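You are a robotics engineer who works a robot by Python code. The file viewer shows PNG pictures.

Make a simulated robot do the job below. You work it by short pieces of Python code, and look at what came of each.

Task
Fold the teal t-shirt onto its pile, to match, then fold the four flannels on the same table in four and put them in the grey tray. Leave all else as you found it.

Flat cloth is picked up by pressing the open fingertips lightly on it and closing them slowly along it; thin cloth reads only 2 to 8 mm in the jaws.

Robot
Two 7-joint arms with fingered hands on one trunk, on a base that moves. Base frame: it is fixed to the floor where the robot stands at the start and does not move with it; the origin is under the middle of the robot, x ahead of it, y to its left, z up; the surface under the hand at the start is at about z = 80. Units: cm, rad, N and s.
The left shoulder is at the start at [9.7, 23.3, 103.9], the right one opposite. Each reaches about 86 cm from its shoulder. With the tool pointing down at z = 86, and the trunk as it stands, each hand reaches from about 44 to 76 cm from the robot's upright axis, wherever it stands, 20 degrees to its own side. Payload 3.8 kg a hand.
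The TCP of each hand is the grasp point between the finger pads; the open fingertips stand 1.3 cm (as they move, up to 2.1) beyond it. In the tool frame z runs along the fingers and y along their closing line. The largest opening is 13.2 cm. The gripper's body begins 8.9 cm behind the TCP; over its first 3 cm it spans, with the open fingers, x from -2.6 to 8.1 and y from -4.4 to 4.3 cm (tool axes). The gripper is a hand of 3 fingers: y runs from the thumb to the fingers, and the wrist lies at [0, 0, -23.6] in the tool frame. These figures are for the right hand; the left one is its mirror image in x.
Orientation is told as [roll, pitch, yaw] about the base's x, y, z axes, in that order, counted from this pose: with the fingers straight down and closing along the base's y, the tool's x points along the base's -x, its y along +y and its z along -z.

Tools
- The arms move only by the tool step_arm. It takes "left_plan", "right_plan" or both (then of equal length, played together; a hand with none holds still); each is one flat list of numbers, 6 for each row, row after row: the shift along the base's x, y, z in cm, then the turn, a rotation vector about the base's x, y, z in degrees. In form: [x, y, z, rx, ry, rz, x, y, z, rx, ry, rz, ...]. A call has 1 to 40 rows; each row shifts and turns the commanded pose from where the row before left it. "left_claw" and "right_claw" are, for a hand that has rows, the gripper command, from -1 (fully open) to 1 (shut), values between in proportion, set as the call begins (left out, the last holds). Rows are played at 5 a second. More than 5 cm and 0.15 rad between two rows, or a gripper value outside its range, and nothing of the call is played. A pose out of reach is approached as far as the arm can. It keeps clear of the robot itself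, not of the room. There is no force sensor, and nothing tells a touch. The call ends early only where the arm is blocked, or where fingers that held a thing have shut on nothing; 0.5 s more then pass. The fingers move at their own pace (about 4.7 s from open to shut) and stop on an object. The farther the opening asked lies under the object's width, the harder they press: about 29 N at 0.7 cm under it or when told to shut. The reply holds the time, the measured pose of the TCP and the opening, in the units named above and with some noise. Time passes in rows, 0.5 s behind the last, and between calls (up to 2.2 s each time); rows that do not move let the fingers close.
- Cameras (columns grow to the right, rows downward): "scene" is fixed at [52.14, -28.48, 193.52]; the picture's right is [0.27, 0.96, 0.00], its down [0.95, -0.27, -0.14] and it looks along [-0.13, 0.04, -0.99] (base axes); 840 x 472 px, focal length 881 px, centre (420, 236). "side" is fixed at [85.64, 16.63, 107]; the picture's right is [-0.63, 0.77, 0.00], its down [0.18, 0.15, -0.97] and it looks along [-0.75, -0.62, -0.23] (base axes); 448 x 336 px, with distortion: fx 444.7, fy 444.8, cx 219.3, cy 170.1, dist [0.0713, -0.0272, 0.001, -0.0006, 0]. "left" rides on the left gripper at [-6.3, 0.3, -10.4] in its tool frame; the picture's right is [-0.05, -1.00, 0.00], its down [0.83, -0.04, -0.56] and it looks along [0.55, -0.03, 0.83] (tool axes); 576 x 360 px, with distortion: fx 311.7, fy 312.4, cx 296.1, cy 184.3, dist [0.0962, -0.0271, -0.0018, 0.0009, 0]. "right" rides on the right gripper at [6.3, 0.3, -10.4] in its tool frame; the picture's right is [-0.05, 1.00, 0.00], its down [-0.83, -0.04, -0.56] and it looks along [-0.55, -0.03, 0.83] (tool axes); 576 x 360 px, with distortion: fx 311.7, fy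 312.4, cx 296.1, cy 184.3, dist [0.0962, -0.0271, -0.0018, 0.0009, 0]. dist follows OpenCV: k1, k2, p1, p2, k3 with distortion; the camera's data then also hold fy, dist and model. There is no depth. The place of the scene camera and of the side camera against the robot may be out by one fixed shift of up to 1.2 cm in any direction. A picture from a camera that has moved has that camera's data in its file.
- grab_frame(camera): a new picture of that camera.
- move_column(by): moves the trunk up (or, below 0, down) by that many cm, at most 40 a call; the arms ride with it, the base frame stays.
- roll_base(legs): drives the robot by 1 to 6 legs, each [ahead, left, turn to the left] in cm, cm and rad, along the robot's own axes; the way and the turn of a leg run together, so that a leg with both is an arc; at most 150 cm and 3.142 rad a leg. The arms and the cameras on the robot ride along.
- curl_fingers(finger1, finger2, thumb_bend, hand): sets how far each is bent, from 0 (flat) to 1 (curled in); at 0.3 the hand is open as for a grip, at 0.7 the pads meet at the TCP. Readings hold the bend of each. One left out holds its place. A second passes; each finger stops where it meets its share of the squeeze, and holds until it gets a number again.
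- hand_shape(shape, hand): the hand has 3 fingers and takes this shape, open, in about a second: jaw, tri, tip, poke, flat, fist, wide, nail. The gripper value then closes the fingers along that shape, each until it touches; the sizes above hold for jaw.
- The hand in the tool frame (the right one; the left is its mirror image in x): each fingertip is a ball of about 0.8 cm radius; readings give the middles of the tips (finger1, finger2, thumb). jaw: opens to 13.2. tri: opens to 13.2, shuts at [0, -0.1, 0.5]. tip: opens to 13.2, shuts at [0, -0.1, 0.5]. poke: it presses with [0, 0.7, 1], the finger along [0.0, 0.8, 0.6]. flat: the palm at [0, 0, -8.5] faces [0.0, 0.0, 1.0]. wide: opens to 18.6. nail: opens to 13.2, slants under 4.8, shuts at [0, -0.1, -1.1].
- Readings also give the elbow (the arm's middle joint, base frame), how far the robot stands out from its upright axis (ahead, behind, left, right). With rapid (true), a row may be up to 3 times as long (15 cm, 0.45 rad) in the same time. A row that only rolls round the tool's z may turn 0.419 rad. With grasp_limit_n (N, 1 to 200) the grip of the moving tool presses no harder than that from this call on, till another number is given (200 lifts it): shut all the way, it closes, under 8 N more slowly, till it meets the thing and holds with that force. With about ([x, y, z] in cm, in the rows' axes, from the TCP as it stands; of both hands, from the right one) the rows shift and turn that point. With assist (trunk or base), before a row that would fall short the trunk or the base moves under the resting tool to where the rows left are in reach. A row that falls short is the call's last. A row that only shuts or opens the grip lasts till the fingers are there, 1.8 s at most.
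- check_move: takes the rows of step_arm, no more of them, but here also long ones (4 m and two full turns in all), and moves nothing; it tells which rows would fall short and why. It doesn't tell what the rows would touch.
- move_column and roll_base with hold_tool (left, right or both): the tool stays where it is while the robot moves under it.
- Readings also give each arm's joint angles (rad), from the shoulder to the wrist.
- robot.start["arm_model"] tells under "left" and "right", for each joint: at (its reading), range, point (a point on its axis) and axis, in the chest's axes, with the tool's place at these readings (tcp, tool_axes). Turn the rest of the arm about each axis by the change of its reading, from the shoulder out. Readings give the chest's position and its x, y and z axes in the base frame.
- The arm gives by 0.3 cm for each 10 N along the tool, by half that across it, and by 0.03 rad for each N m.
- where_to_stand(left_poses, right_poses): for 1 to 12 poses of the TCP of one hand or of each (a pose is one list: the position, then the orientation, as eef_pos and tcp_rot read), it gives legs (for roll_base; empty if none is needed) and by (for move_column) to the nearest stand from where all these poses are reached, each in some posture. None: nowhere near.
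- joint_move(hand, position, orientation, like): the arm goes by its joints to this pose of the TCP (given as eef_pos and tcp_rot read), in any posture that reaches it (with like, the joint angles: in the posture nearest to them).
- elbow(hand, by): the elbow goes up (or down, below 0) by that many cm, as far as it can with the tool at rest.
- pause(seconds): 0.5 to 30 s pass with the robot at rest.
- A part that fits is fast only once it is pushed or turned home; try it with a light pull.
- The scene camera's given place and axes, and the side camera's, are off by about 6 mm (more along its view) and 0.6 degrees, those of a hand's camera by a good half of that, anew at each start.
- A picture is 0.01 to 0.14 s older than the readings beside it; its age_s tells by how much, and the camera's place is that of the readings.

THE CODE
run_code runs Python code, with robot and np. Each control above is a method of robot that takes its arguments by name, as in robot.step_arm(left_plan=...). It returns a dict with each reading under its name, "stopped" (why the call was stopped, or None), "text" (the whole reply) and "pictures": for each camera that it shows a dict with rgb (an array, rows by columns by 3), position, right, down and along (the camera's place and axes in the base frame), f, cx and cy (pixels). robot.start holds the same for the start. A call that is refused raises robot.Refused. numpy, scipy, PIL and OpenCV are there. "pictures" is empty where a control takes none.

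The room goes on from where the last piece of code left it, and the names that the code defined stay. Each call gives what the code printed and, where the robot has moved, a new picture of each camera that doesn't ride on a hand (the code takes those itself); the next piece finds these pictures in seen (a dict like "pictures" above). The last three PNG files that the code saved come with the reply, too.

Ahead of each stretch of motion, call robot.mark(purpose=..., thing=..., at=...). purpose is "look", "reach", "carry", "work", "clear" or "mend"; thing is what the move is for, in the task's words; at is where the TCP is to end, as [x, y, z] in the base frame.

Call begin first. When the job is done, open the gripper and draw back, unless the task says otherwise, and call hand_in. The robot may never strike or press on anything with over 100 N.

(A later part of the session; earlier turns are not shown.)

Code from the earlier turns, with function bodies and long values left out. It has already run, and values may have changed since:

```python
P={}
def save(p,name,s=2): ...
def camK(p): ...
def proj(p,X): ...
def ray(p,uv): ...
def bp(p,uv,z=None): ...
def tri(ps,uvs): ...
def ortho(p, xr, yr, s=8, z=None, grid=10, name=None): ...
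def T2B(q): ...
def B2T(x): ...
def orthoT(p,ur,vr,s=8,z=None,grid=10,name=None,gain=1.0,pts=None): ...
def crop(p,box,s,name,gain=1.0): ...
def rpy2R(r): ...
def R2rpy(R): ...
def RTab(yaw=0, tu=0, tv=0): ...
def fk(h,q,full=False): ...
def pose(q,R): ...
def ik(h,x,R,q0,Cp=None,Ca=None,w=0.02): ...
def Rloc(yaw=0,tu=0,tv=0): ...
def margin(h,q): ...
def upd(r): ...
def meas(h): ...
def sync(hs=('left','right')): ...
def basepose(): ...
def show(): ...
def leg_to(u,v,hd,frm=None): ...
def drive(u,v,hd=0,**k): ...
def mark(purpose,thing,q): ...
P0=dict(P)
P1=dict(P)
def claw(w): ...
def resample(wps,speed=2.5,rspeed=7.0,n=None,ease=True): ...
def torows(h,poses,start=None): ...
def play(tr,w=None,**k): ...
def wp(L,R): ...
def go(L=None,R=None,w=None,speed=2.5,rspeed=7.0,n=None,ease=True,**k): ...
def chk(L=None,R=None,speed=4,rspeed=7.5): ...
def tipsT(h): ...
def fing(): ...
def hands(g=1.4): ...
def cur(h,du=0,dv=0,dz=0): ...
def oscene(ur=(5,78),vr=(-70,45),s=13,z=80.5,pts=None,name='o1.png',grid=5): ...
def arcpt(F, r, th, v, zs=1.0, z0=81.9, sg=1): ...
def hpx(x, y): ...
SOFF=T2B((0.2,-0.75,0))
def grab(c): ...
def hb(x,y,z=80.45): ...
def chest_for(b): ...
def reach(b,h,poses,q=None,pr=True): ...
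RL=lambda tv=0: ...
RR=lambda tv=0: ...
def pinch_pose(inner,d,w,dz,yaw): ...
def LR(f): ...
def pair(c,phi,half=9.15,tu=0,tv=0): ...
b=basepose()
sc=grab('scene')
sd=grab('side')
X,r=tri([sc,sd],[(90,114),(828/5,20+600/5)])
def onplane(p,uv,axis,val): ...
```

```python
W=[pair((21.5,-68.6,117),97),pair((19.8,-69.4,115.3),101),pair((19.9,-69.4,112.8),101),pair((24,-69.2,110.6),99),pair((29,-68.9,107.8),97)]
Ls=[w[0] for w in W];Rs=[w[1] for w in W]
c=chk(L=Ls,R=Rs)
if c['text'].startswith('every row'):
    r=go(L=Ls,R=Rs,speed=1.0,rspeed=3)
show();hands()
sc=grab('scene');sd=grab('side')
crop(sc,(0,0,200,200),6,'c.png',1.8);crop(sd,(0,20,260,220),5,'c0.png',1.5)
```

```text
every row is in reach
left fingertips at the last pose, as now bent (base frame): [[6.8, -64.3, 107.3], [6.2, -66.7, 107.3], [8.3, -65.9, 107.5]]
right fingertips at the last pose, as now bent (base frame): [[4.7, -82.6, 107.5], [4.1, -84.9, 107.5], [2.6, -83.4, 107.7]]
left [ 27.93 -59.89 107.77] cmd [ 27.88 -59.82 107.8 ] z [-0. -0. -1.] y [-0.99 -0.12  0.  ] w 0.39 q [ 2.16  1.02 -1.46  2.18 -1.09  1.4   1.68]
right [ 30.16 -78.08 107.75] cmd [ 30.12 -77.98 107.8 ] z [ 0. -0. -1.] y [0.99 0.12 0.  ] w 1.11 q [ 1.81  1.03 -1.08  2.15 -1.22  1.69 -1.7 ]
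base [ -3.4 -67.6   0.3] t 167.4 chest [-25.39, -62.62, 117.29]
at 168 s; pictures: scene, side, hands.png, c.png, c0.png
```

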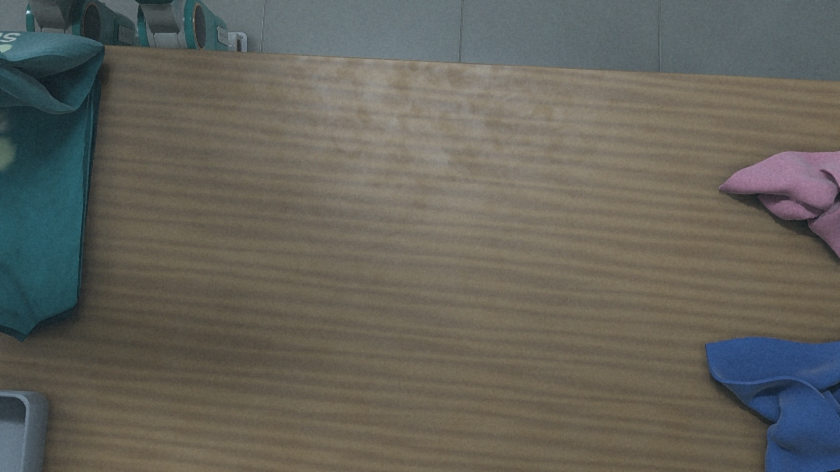

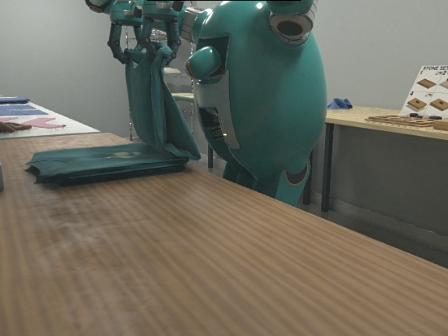

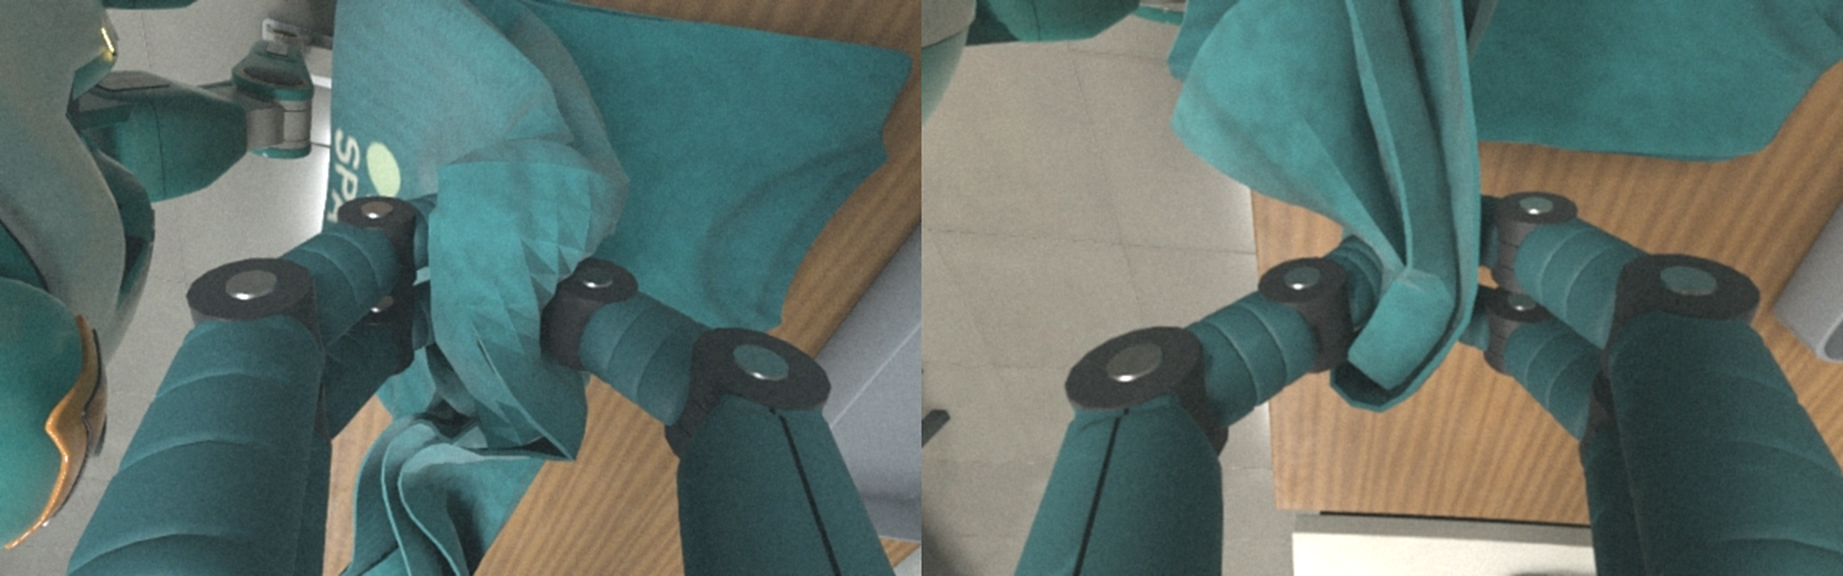

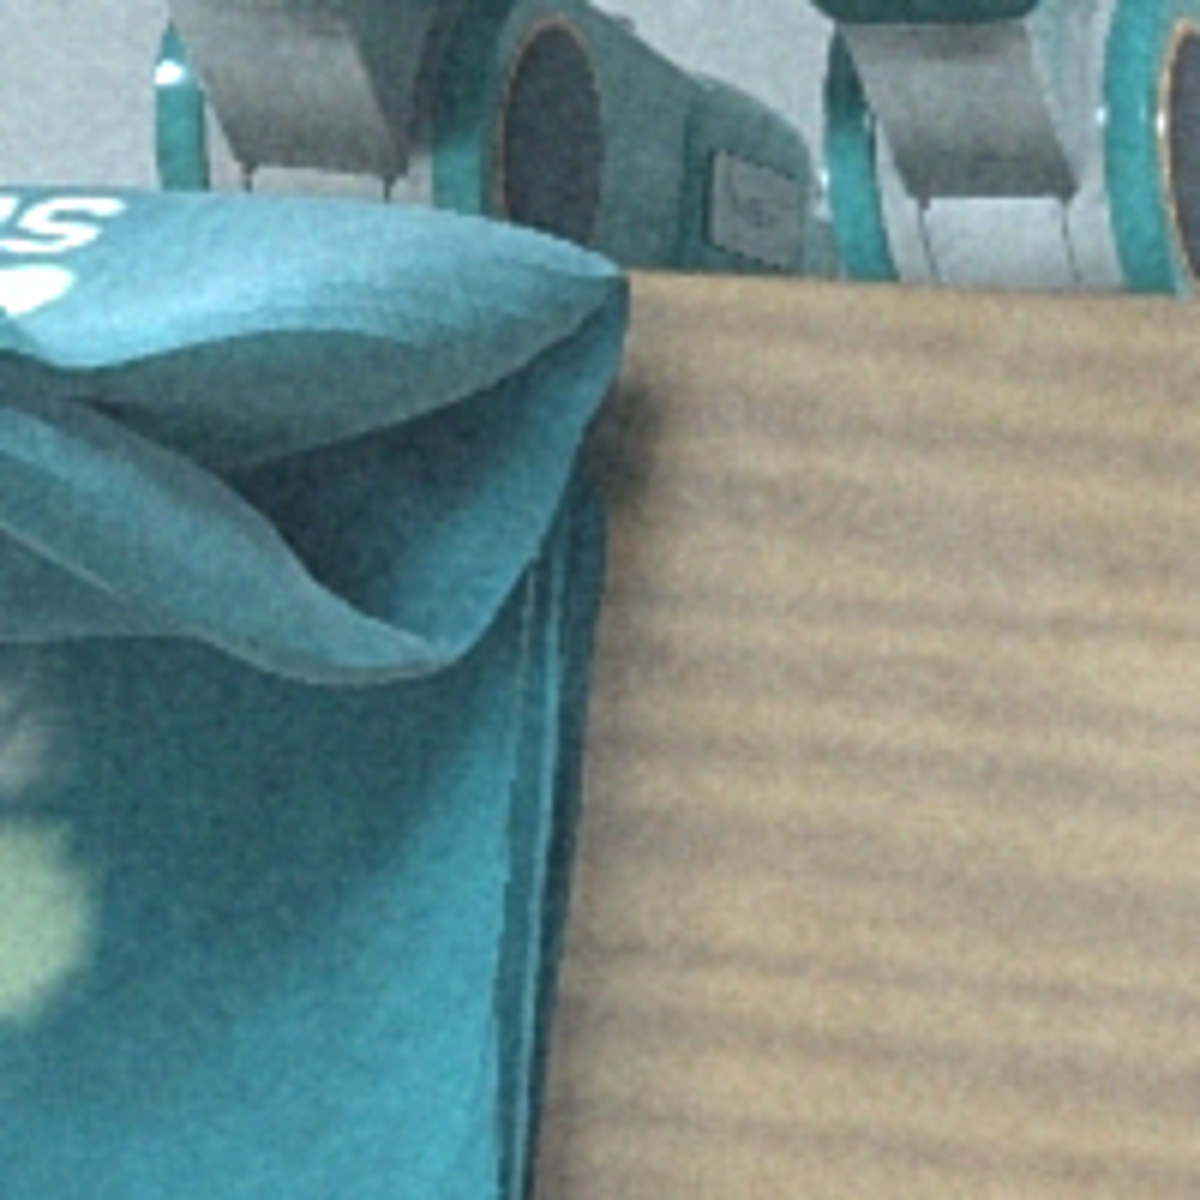

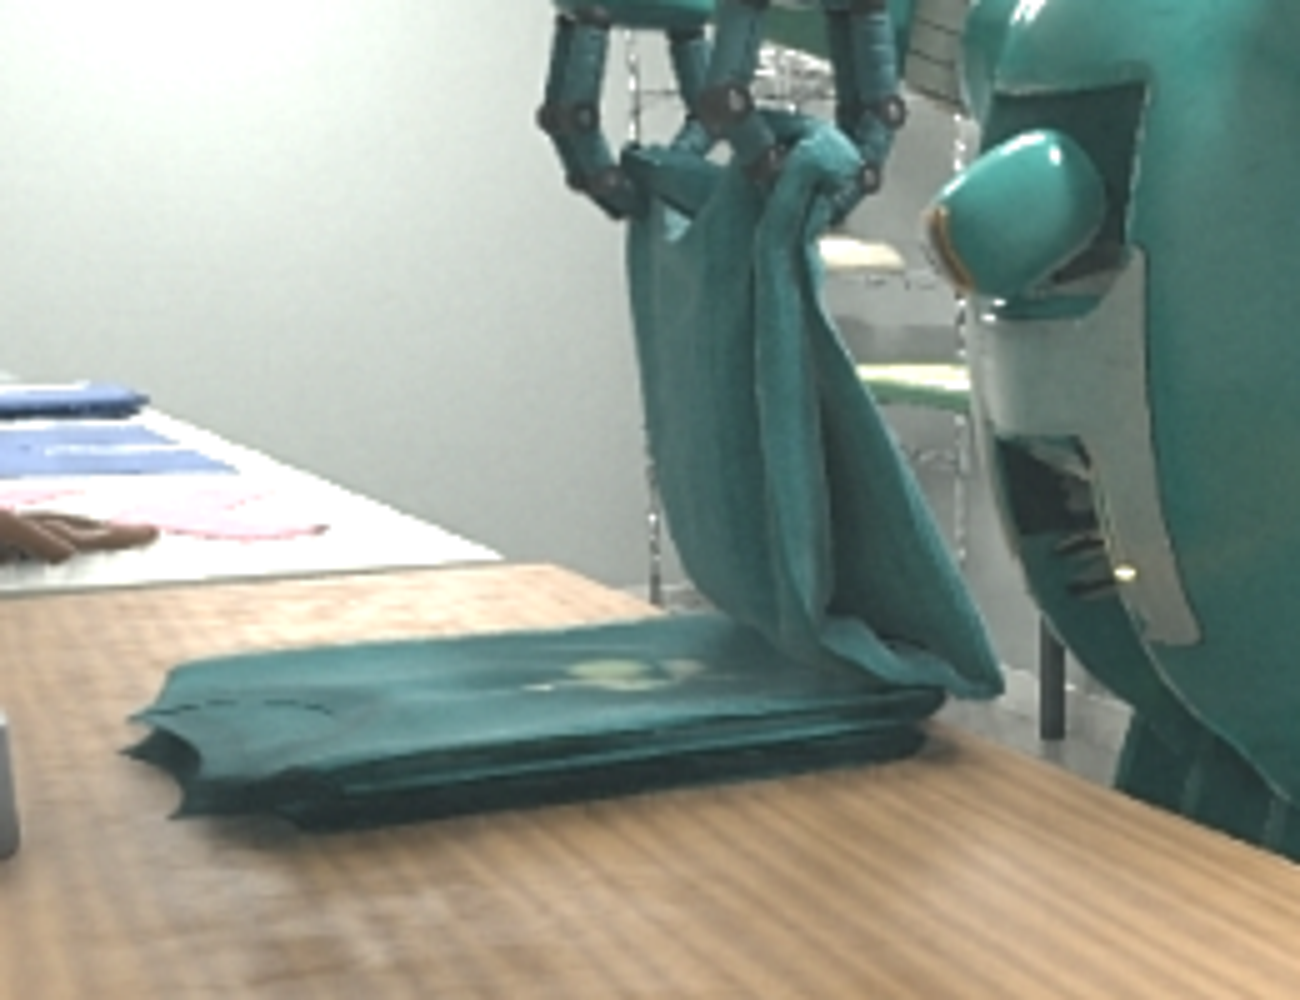

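```python
W=[pair((35,-68.7,104.5),95,tu=-5),pair((41.5,-68.4,98.5),94,tu=-12),pair((46,-68.2,92.5),93,tu=-18)]
Ls=[w[0] for w in W];Rs=[w[1] for w in W]
c=chk(L=Ls,R=Rs)
if c['text'].startswith('every row'):
    r=go(L=Ls,R=Rs,speed=1.3,rspeed=3)
show();hands()
sc=grab('scene');sd=grab('side')
oscene(ur=(15,65),vr=(-75,-40),s=20,z=85.5);crop(sd,(0,60,260,220),6,'c0.png',1.5)
```

```text
every row is in reach
left fingertips at the last pose, as now bent (base frame): [[23.7, -69.2, 92.3], [23.0, -71.5, 92.3], [25.1, -70.8, 91.9]]
right fingertips at the last pose, as now bent (base frame): [[20.4, -87.3, 92.0], [19.7, -89.6, 92.0], [18.4, -88.0, 92.7]]
left [ 45.48 -59.12  92.55] cmd [ 45.52 -59.06  92.5 ] z [-0.3   0.   -0.95] y [-0.95 -0.05  0.3 ] w 0.42 q [ 1.78  0.63 -1.6   1.18 -1.12  1.53  0.9 ]
right [ 46.49 -77.4   92.54] cmd [ 46.48 -77.34  92.5 ] z [-0.3   0.   -0.95] y [ 0.95  0.05 -0.3 ] w 1.11 q [ 1.6   0.63 -1.28  1.16 -1.37  1.71 -2.33]
base [ -3.4 -67.6   0.3] t 172.7 chest [-25.49, -62.62, 117.34]
at 174 s; pictures: scene, side, hands.png, o1.png, c0.png
```

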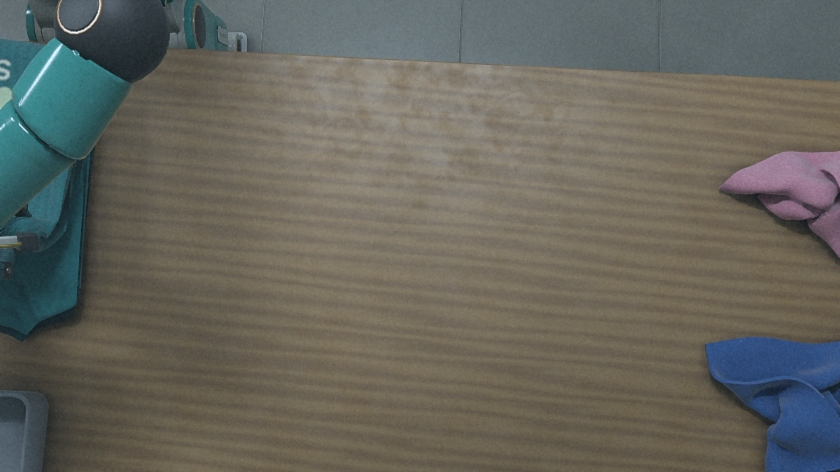

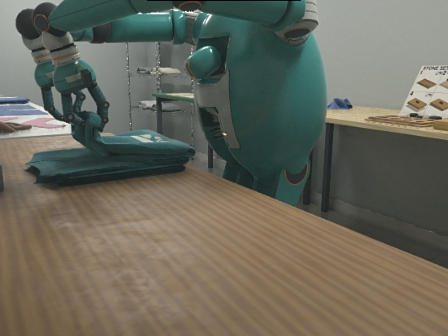

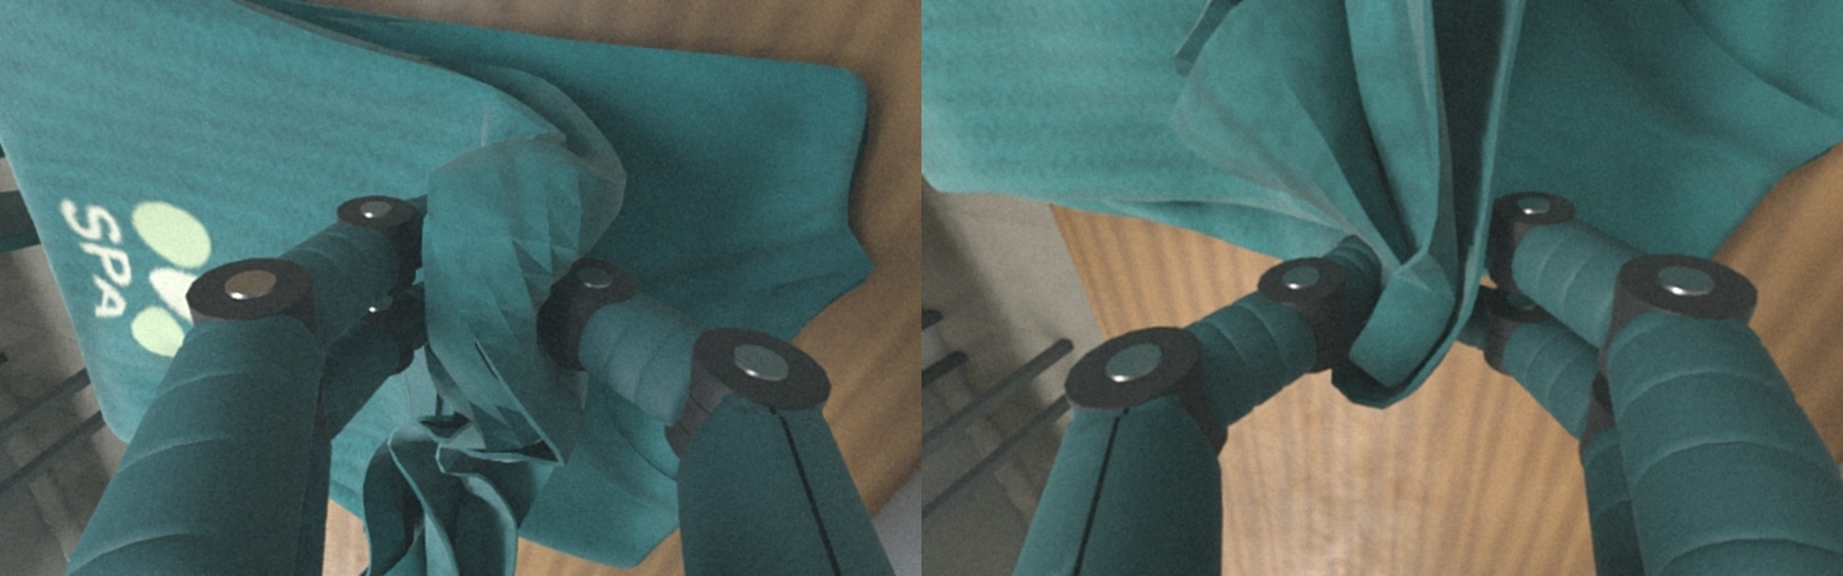

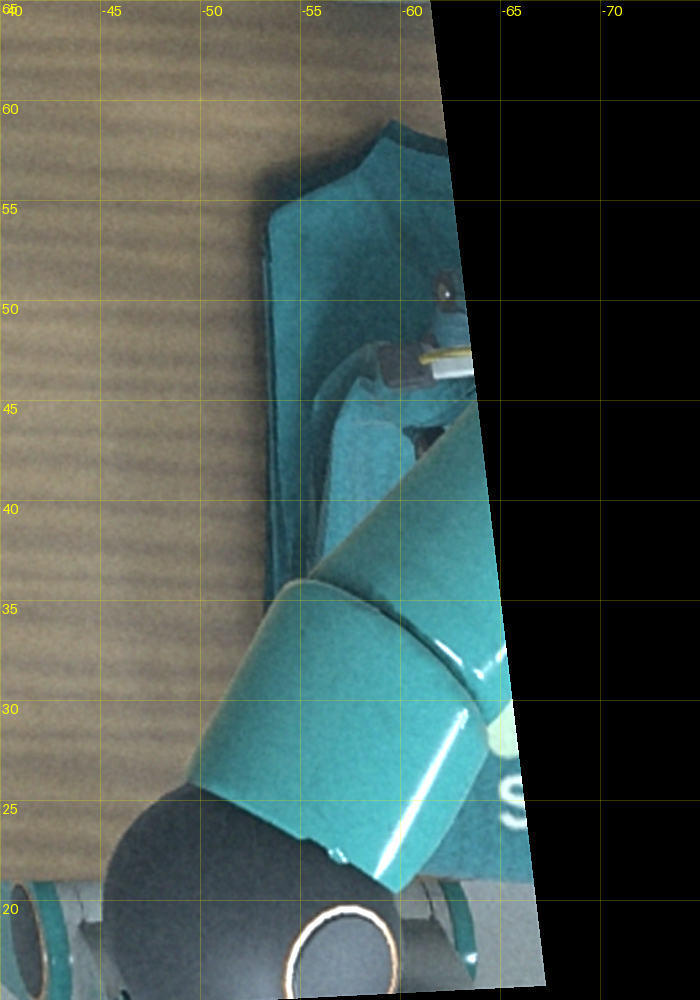

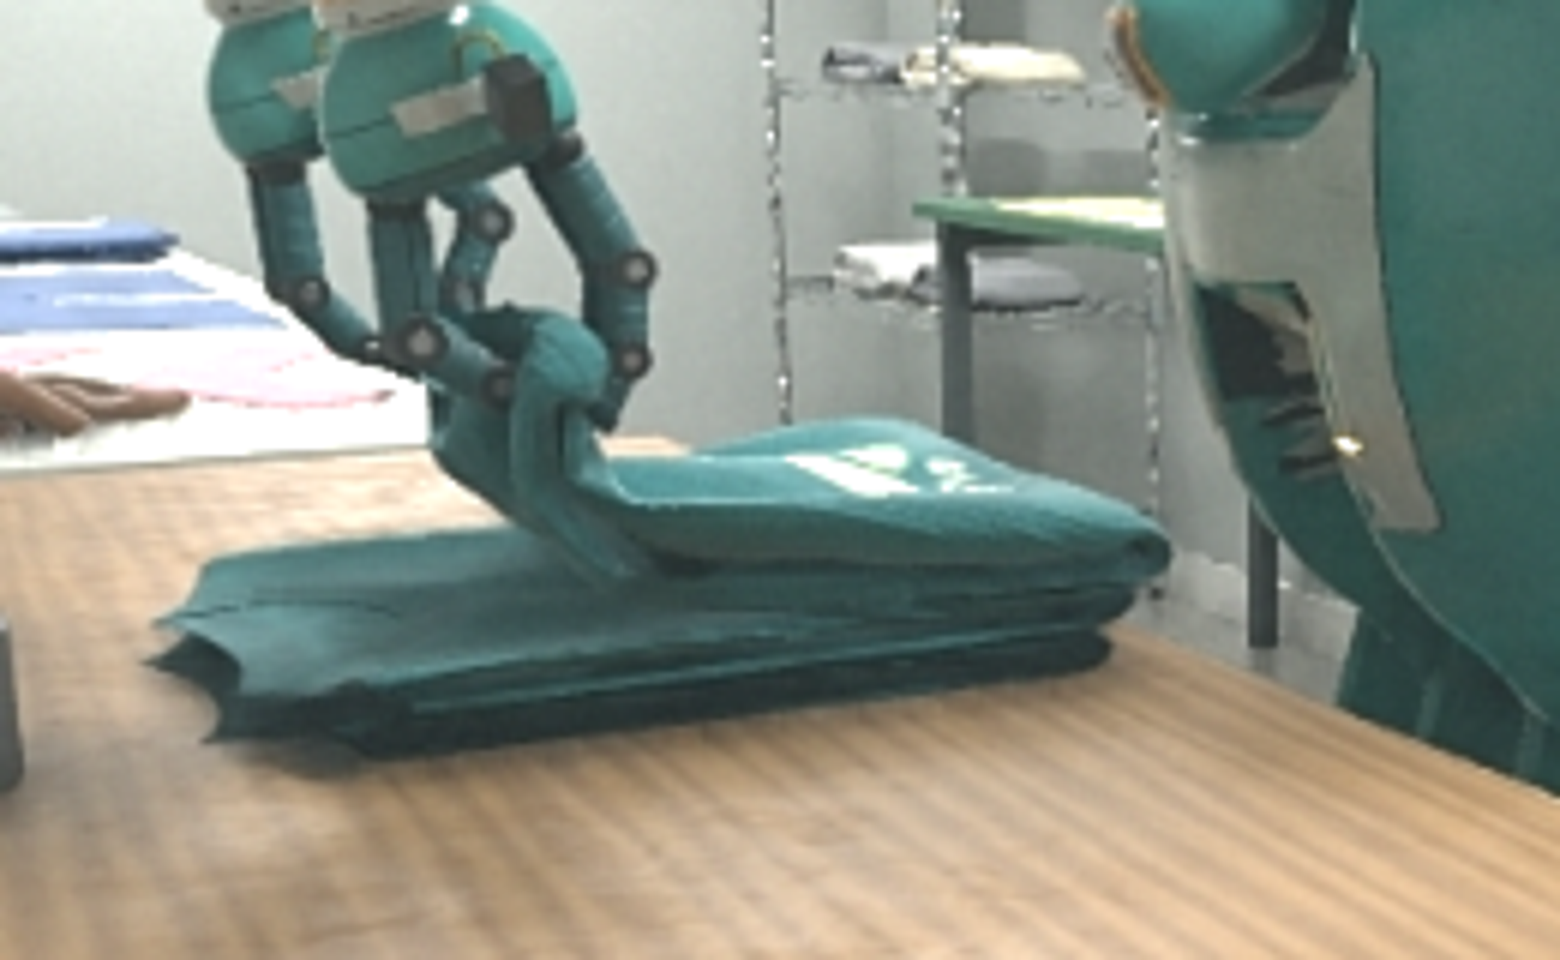

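```python
W=[pair((48.2,-67.8,89.8),92,tu=-23),pair((49.4,-67.6,87.8),92,tu=-26)]
Ls=[w[0] for w in W];Rs=[w[1] for w in W]
c=chk(L=Ls,R=Rs)
if c['text'].startswith('every row'):
    r=go(L=Ls,R=Rs,speed=1.0,rspeed=3)
    show()
    sd=grab('side');crop(sd,(0,60,260,220),6,'c0.png',1.5)
    mark('clear','teal t-shirt',(51,-58.5,88))
    l,r_=pair((50.8,-67.6,87.9),91,tu=-12)
    r=go(L=[l],R=[r_],n=9,w=5.5)
show();fing();hands()
sd=grab('side');crop(sd,(0,60,260,220),6,'c1.png',1.5)
```

```text
every row is in reach
left fingertips at the last pose, as now bent (base frame): [[27.1, -69.7, 87.7], [26.5, -72.0, 87.7], [28.6, -71.4, 87.1]]
right fingertips at the last pose, as now bent (base frame): [[23.5, -87.7, 87.2], [22.8, -90.0, 87.2], [21.7, -88.5, 88.2]]
left [ 49.09 -58.51  87.9 ] cmd [ 49.08 -58.46  87.8 ] z [-0.44  0.   -0.9 ] y [-0.9  -0.03  0.44] w 0.42 q [ 1.68  0.3  -1.62  0.47 -1.09  1.75  0.51]
right [ 49.83 -76.75  87.9 ] cmd [ 49.72 -76.74  87.8 ] z [-0.44  0.   -0.9 ] y [ 0.9   0.03 -0.44] w 1.11 q [ 1.64  0.24 -1.37  0.32 -1.35  1.83 -2.76]
base [ -3.4 -67.6   0.3] t 180.7 chest [-25.41, -62.67, 117.26]
left [ 50.68 -58.48  87.92] cmd [ 50.64 -58.45  87.9 ] z [-0.21 -0.   -0.98] y [-0.98 -0.02  0.21] w 5.58 q [ 1.72  0.52 -1.63  0.96 -1.19  1.45  0.74]
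right [ 50.99 -76.74  87.89] cmd [ 50.96 -76.75  87.9 ] z [-0.21  0.   -0.98] y [ 0.98  0.02 -0.21] w 5.52 q [ 1.59  0.52 -1.34  0.95 -1.45  1.59 -2.42]
base [ -3.4 -67.6   0.3] t 183.1 chest [-25.42, -62.65, 117.28]
left [[-1.14, 3.6, 0.59], [1.22, 3.49, 0.51], [0.01, -3.71, 0.41]] [0.53, 0.53, 0.53]
right [[1.18, 3.58, 0.47], [-1.15, 3.68, 0.54], [-0.01, -3.61, 0.44]] [0.53, 0.53, 0.53]
at 183 s; pictures: scene, side, c0.png, hands.png, c1.png
```

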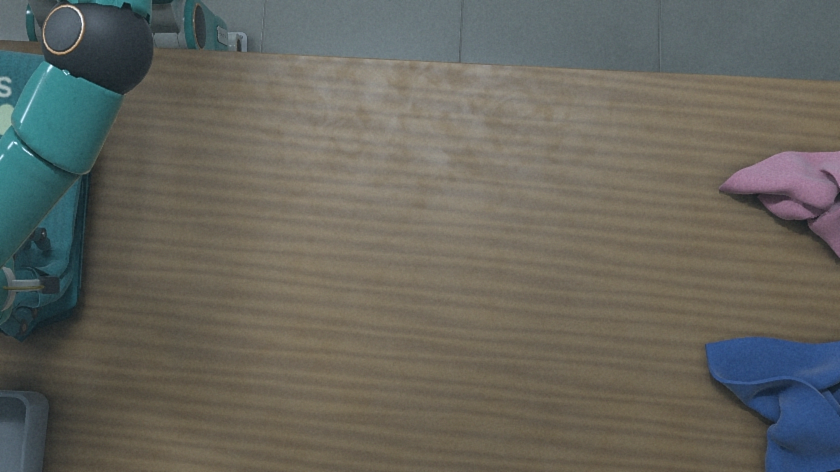

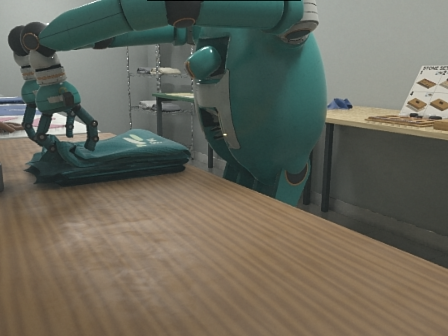

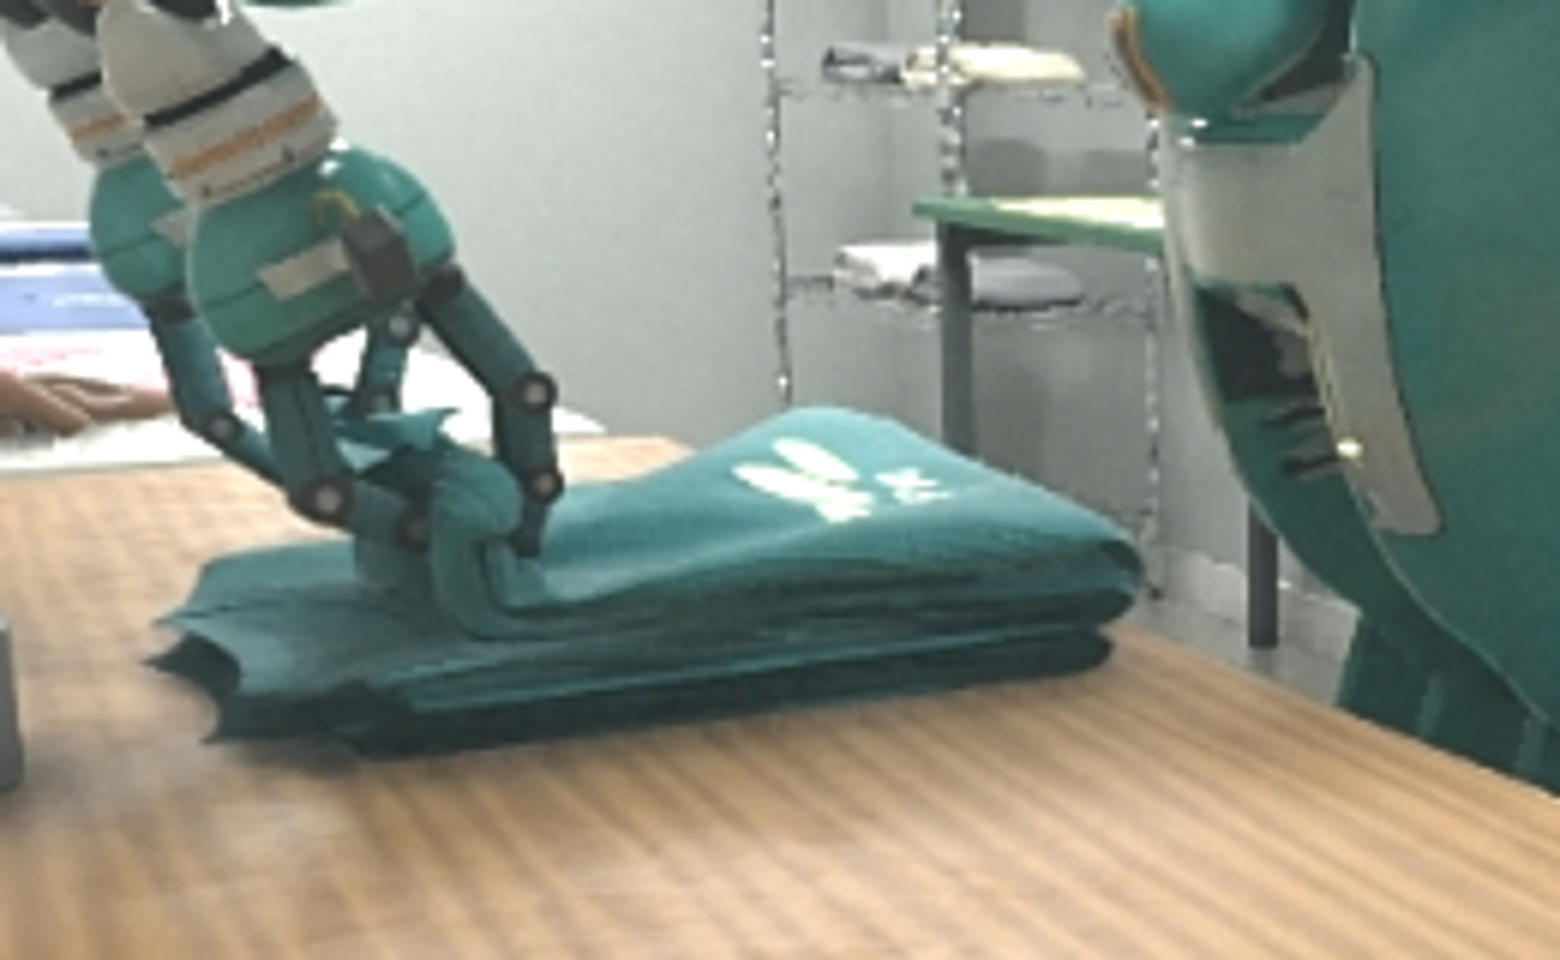

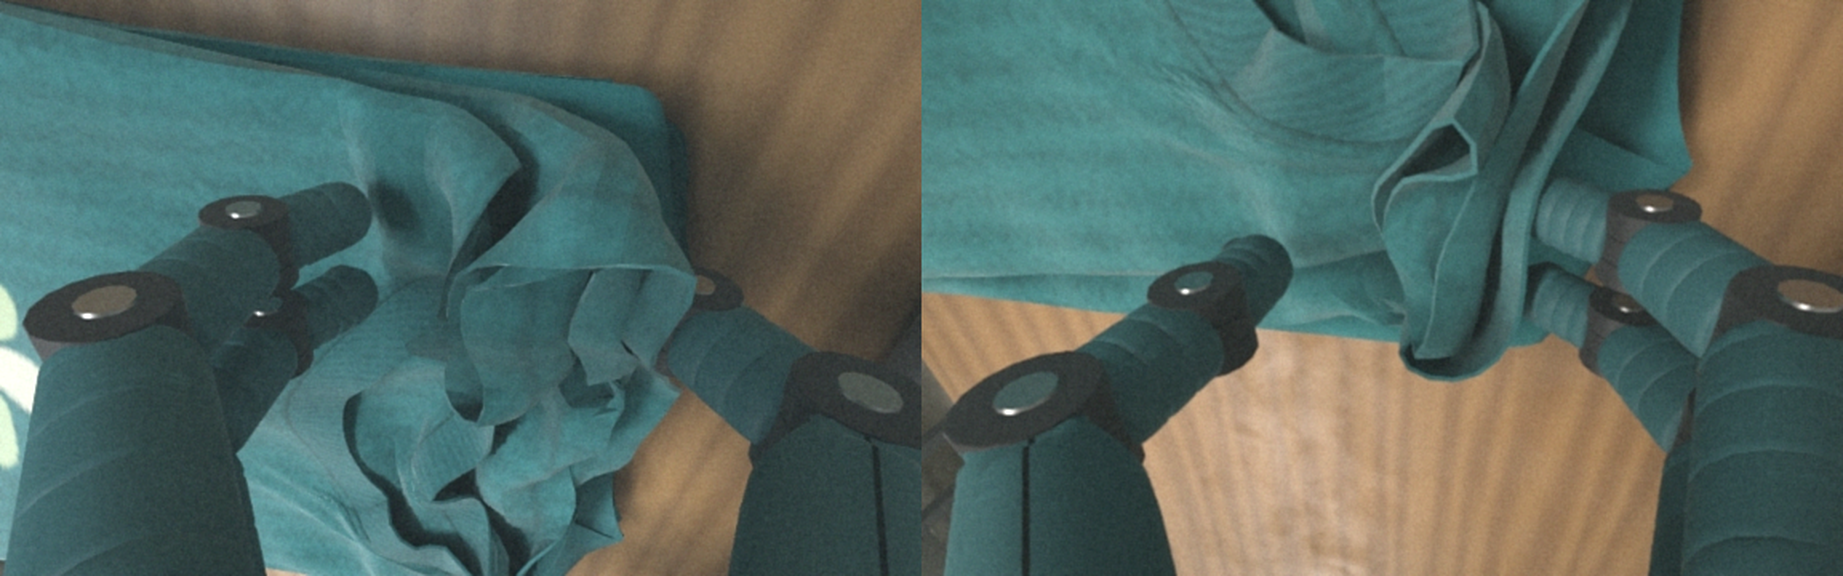

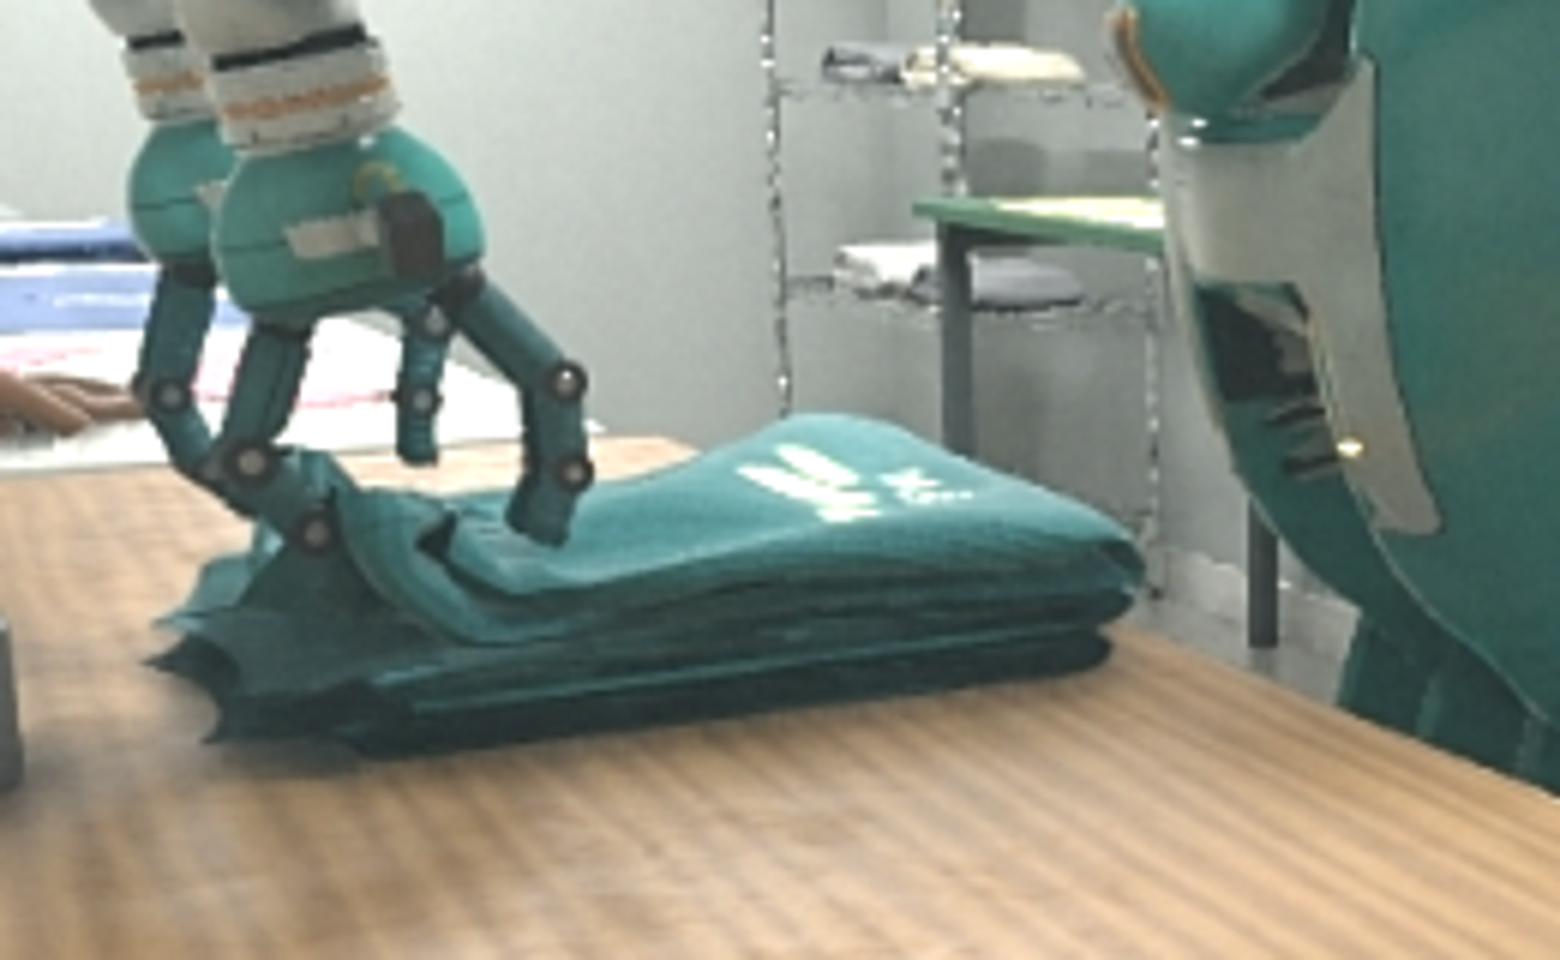

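```python
W=[pair((53,-67.6,87.9),90,tu=4),pair((56.5,-67.6,87.8),90,tu=13),pair((59.5,-67.6,88.0),90,tu=15),pair((60.2,-67.6,92),90,tu=12),pair((55,-67.6,99),90,tu=5)]
Ls=[w[0] for w in W];Rs=[w[1] for w in W]
c=chk(L=Ls,R=Rs)
if c['text'].startswith('every row'):
    mark('clear','teal t-shirt',(55,-58.5,99))
    r=go(L=Ls,R=Rs,speed=1.2,rspeed=4)
show();hands()
sd=grab('side');crop(sd,(0,60,260,220),6,'c1.png',1.5)
```

```text
every row is in reach
left fingertips at the last pose, as now bent (base frame): [[30.4, -70.7, 98.2], [29.7, -73.0, 98.2], [36.9, -74.2, 98.9]]
right fingertips at the last pose, as now bent (base frame): [[31.3, -90.5, 98.9], [30.5, -92.7, 98.9], [24.0, -89.2, 98.3]]
left [ 54.99 -58.5   99.03] cmd [ 55.   -58.45  99.  ] z [ 0.09 -0.   -1.  ] y [-1.    0.   -0.09] w 5.58 q [ 1.91  0.68 -1.61  1.19 -1.31  1.36  0.86]
right [ 55.01 -76.79  99.02] cmd [ 55.   -76.75  99.  ] z [ 0.09  0.   -1.  ] y [1.   0.   0.09] w 5.52 q [ 1.74  0.68 -1.3   1.2  -1.55  1.54 -2.25]
base [ -3.4 -67.6   0.3] t 188.3 chest [-25.42, -62.65, 117.28]
at 188 s; pictures: scene, side, hands.png, c1.png
```

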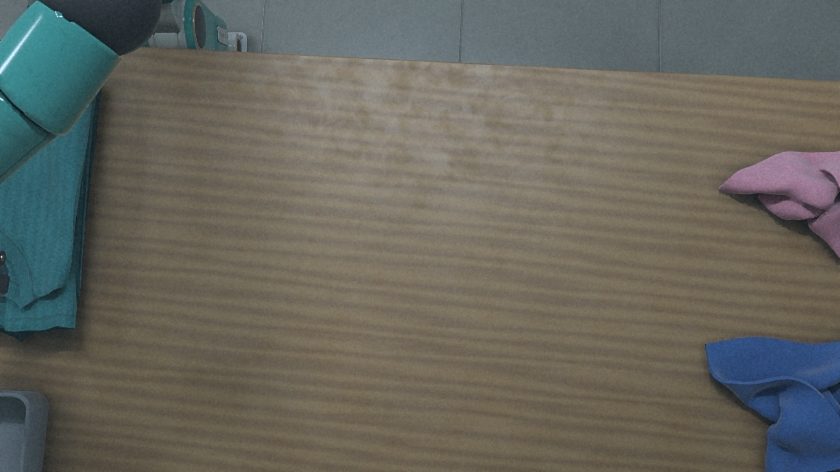

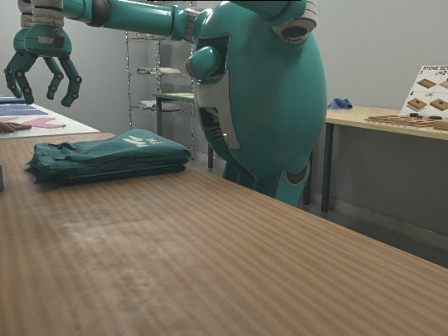

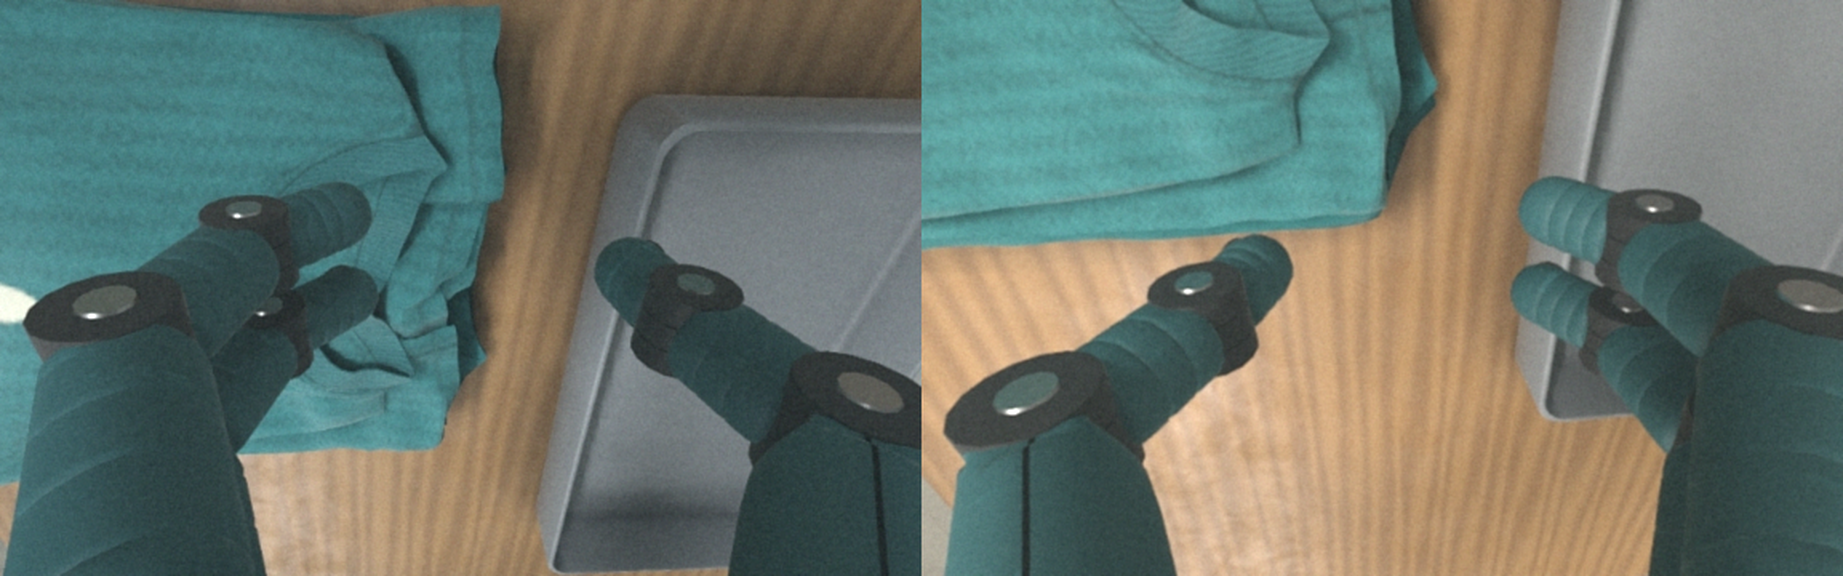

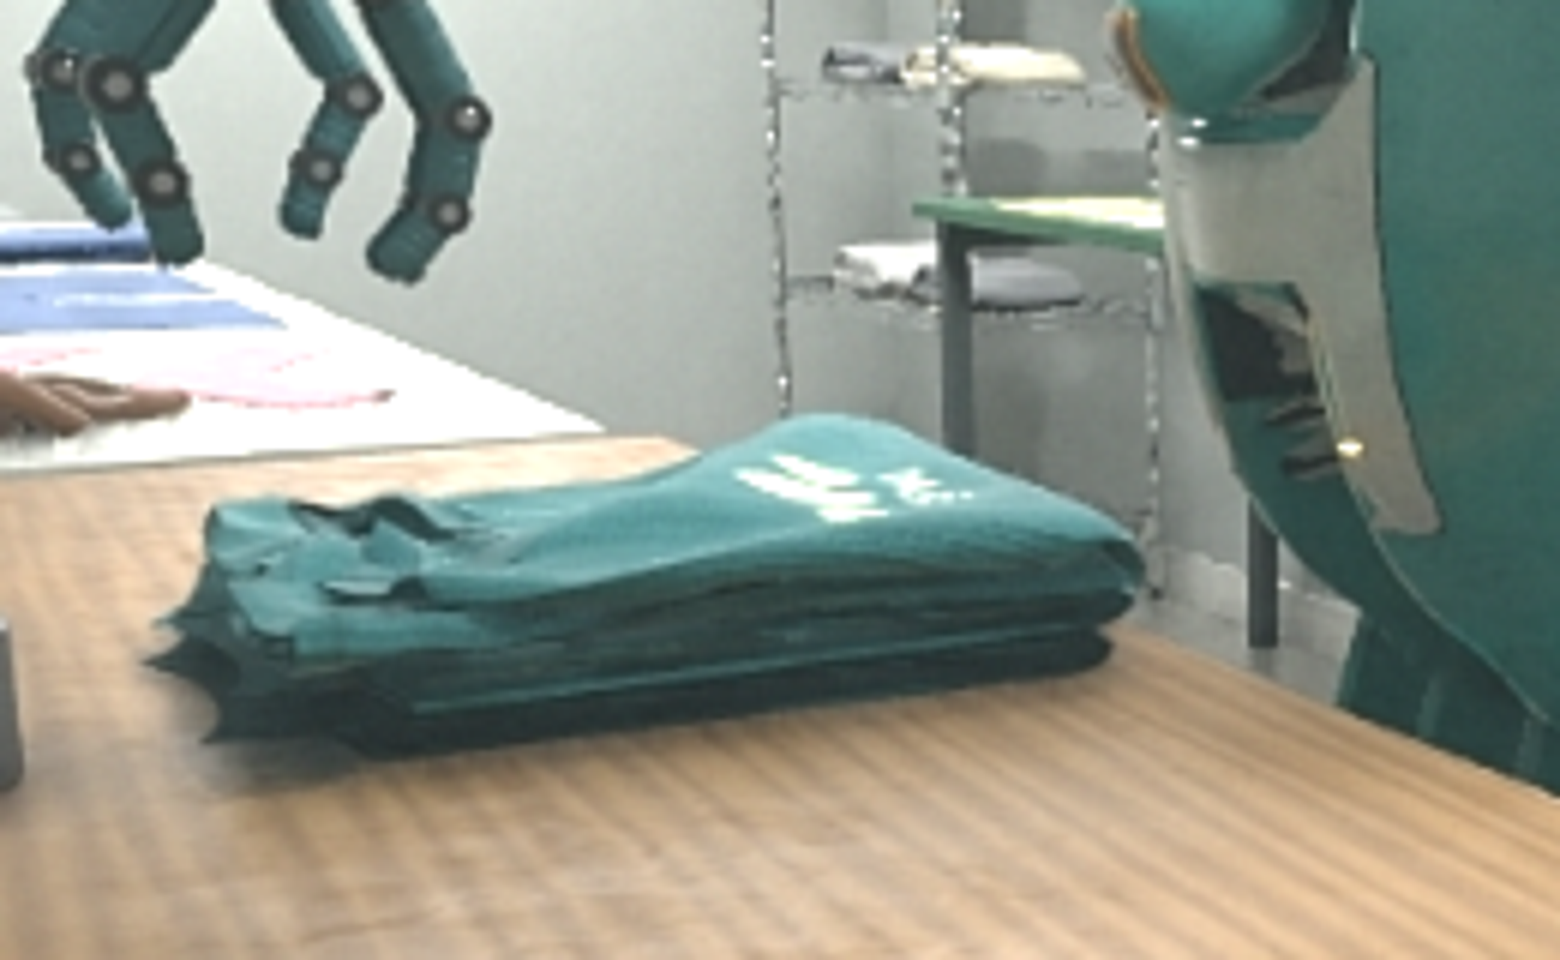

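```python
orthoT(P['left'],(25,100),(-105,-45),s=13,z=85.5,name='o1.png',gain=1.3,grid=5)
orthoT(P['right'],(25,100),(-105,-45),s=13,z=85.5,name='o2.png',gain=1.3,grid=5)
PT={'left':P['left'],'right':P['right']}
sd=grab('side');sc=grab('scene')
for vv in (-62,-68,-75,-80): print(vv,onplane(sd,(825/6,60+413/6),1,vv))
print('left edge',[onplane(sd,(x/6,60+y/6),1,-54.8).tolist() for x,y in ((1110,530),(900,545),(700,580),(500,600),(300,635))])
X,r=tri([sc,P['left']],[(75,328),hpx(500,6)[1]]);print('hem corner',B2T(X).round(1),np.round(r,2))
X,r=tri([P['right'],P['left']],[hpx(1547,415)[1],hpx(553,570)[1]]);print('tray rim corner',B2T(X).round(1),np.round(r,2))
X,r=tri([P['right'],P['left']],[hpx(1382,215)[1],hpx(442,446)[1]]);print('hem corner R',B2T(X).round(1),np.round(r,2))
X,r=tri([P['right'],P['left']],[hpx(1297,147)[1],hpx(385,418)[1]]);print('shoulder R',B2T(X).round(1),np.round(r,2))
oscene(ur=(15,75),vr=(-75,-40),s=18,z=85.5,name='o3.png')
```

```text
-62 [ 34.4 -62.   91.4]
-68 [ 32.1 -68.   90.5]
-75 [ 29.3 -75.   89.5]
-80 [ 27.4 -80.   88.8]
left edge [[24.9, -54.8, 86.7], [34.4, -54.8, 87.0], [42.6, -54.8, 86.4], [50.2, -54.8, 86.5], [57.1, -54.8, 86.0]]
hem corner [ 57.1 -54.   83.8] [0.12 0.12]
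tray rim corner [ 65.1 -96.4  86.4] [0.24 0.24]
hem corner R [ 55.1 -81.6  85. ] [0.13 0.13]
shoulder R [ 51.3 -77.5  85.9] [0.19 0.19]
at 188 s; pictures: o1.png, o2.png, o3.png
```

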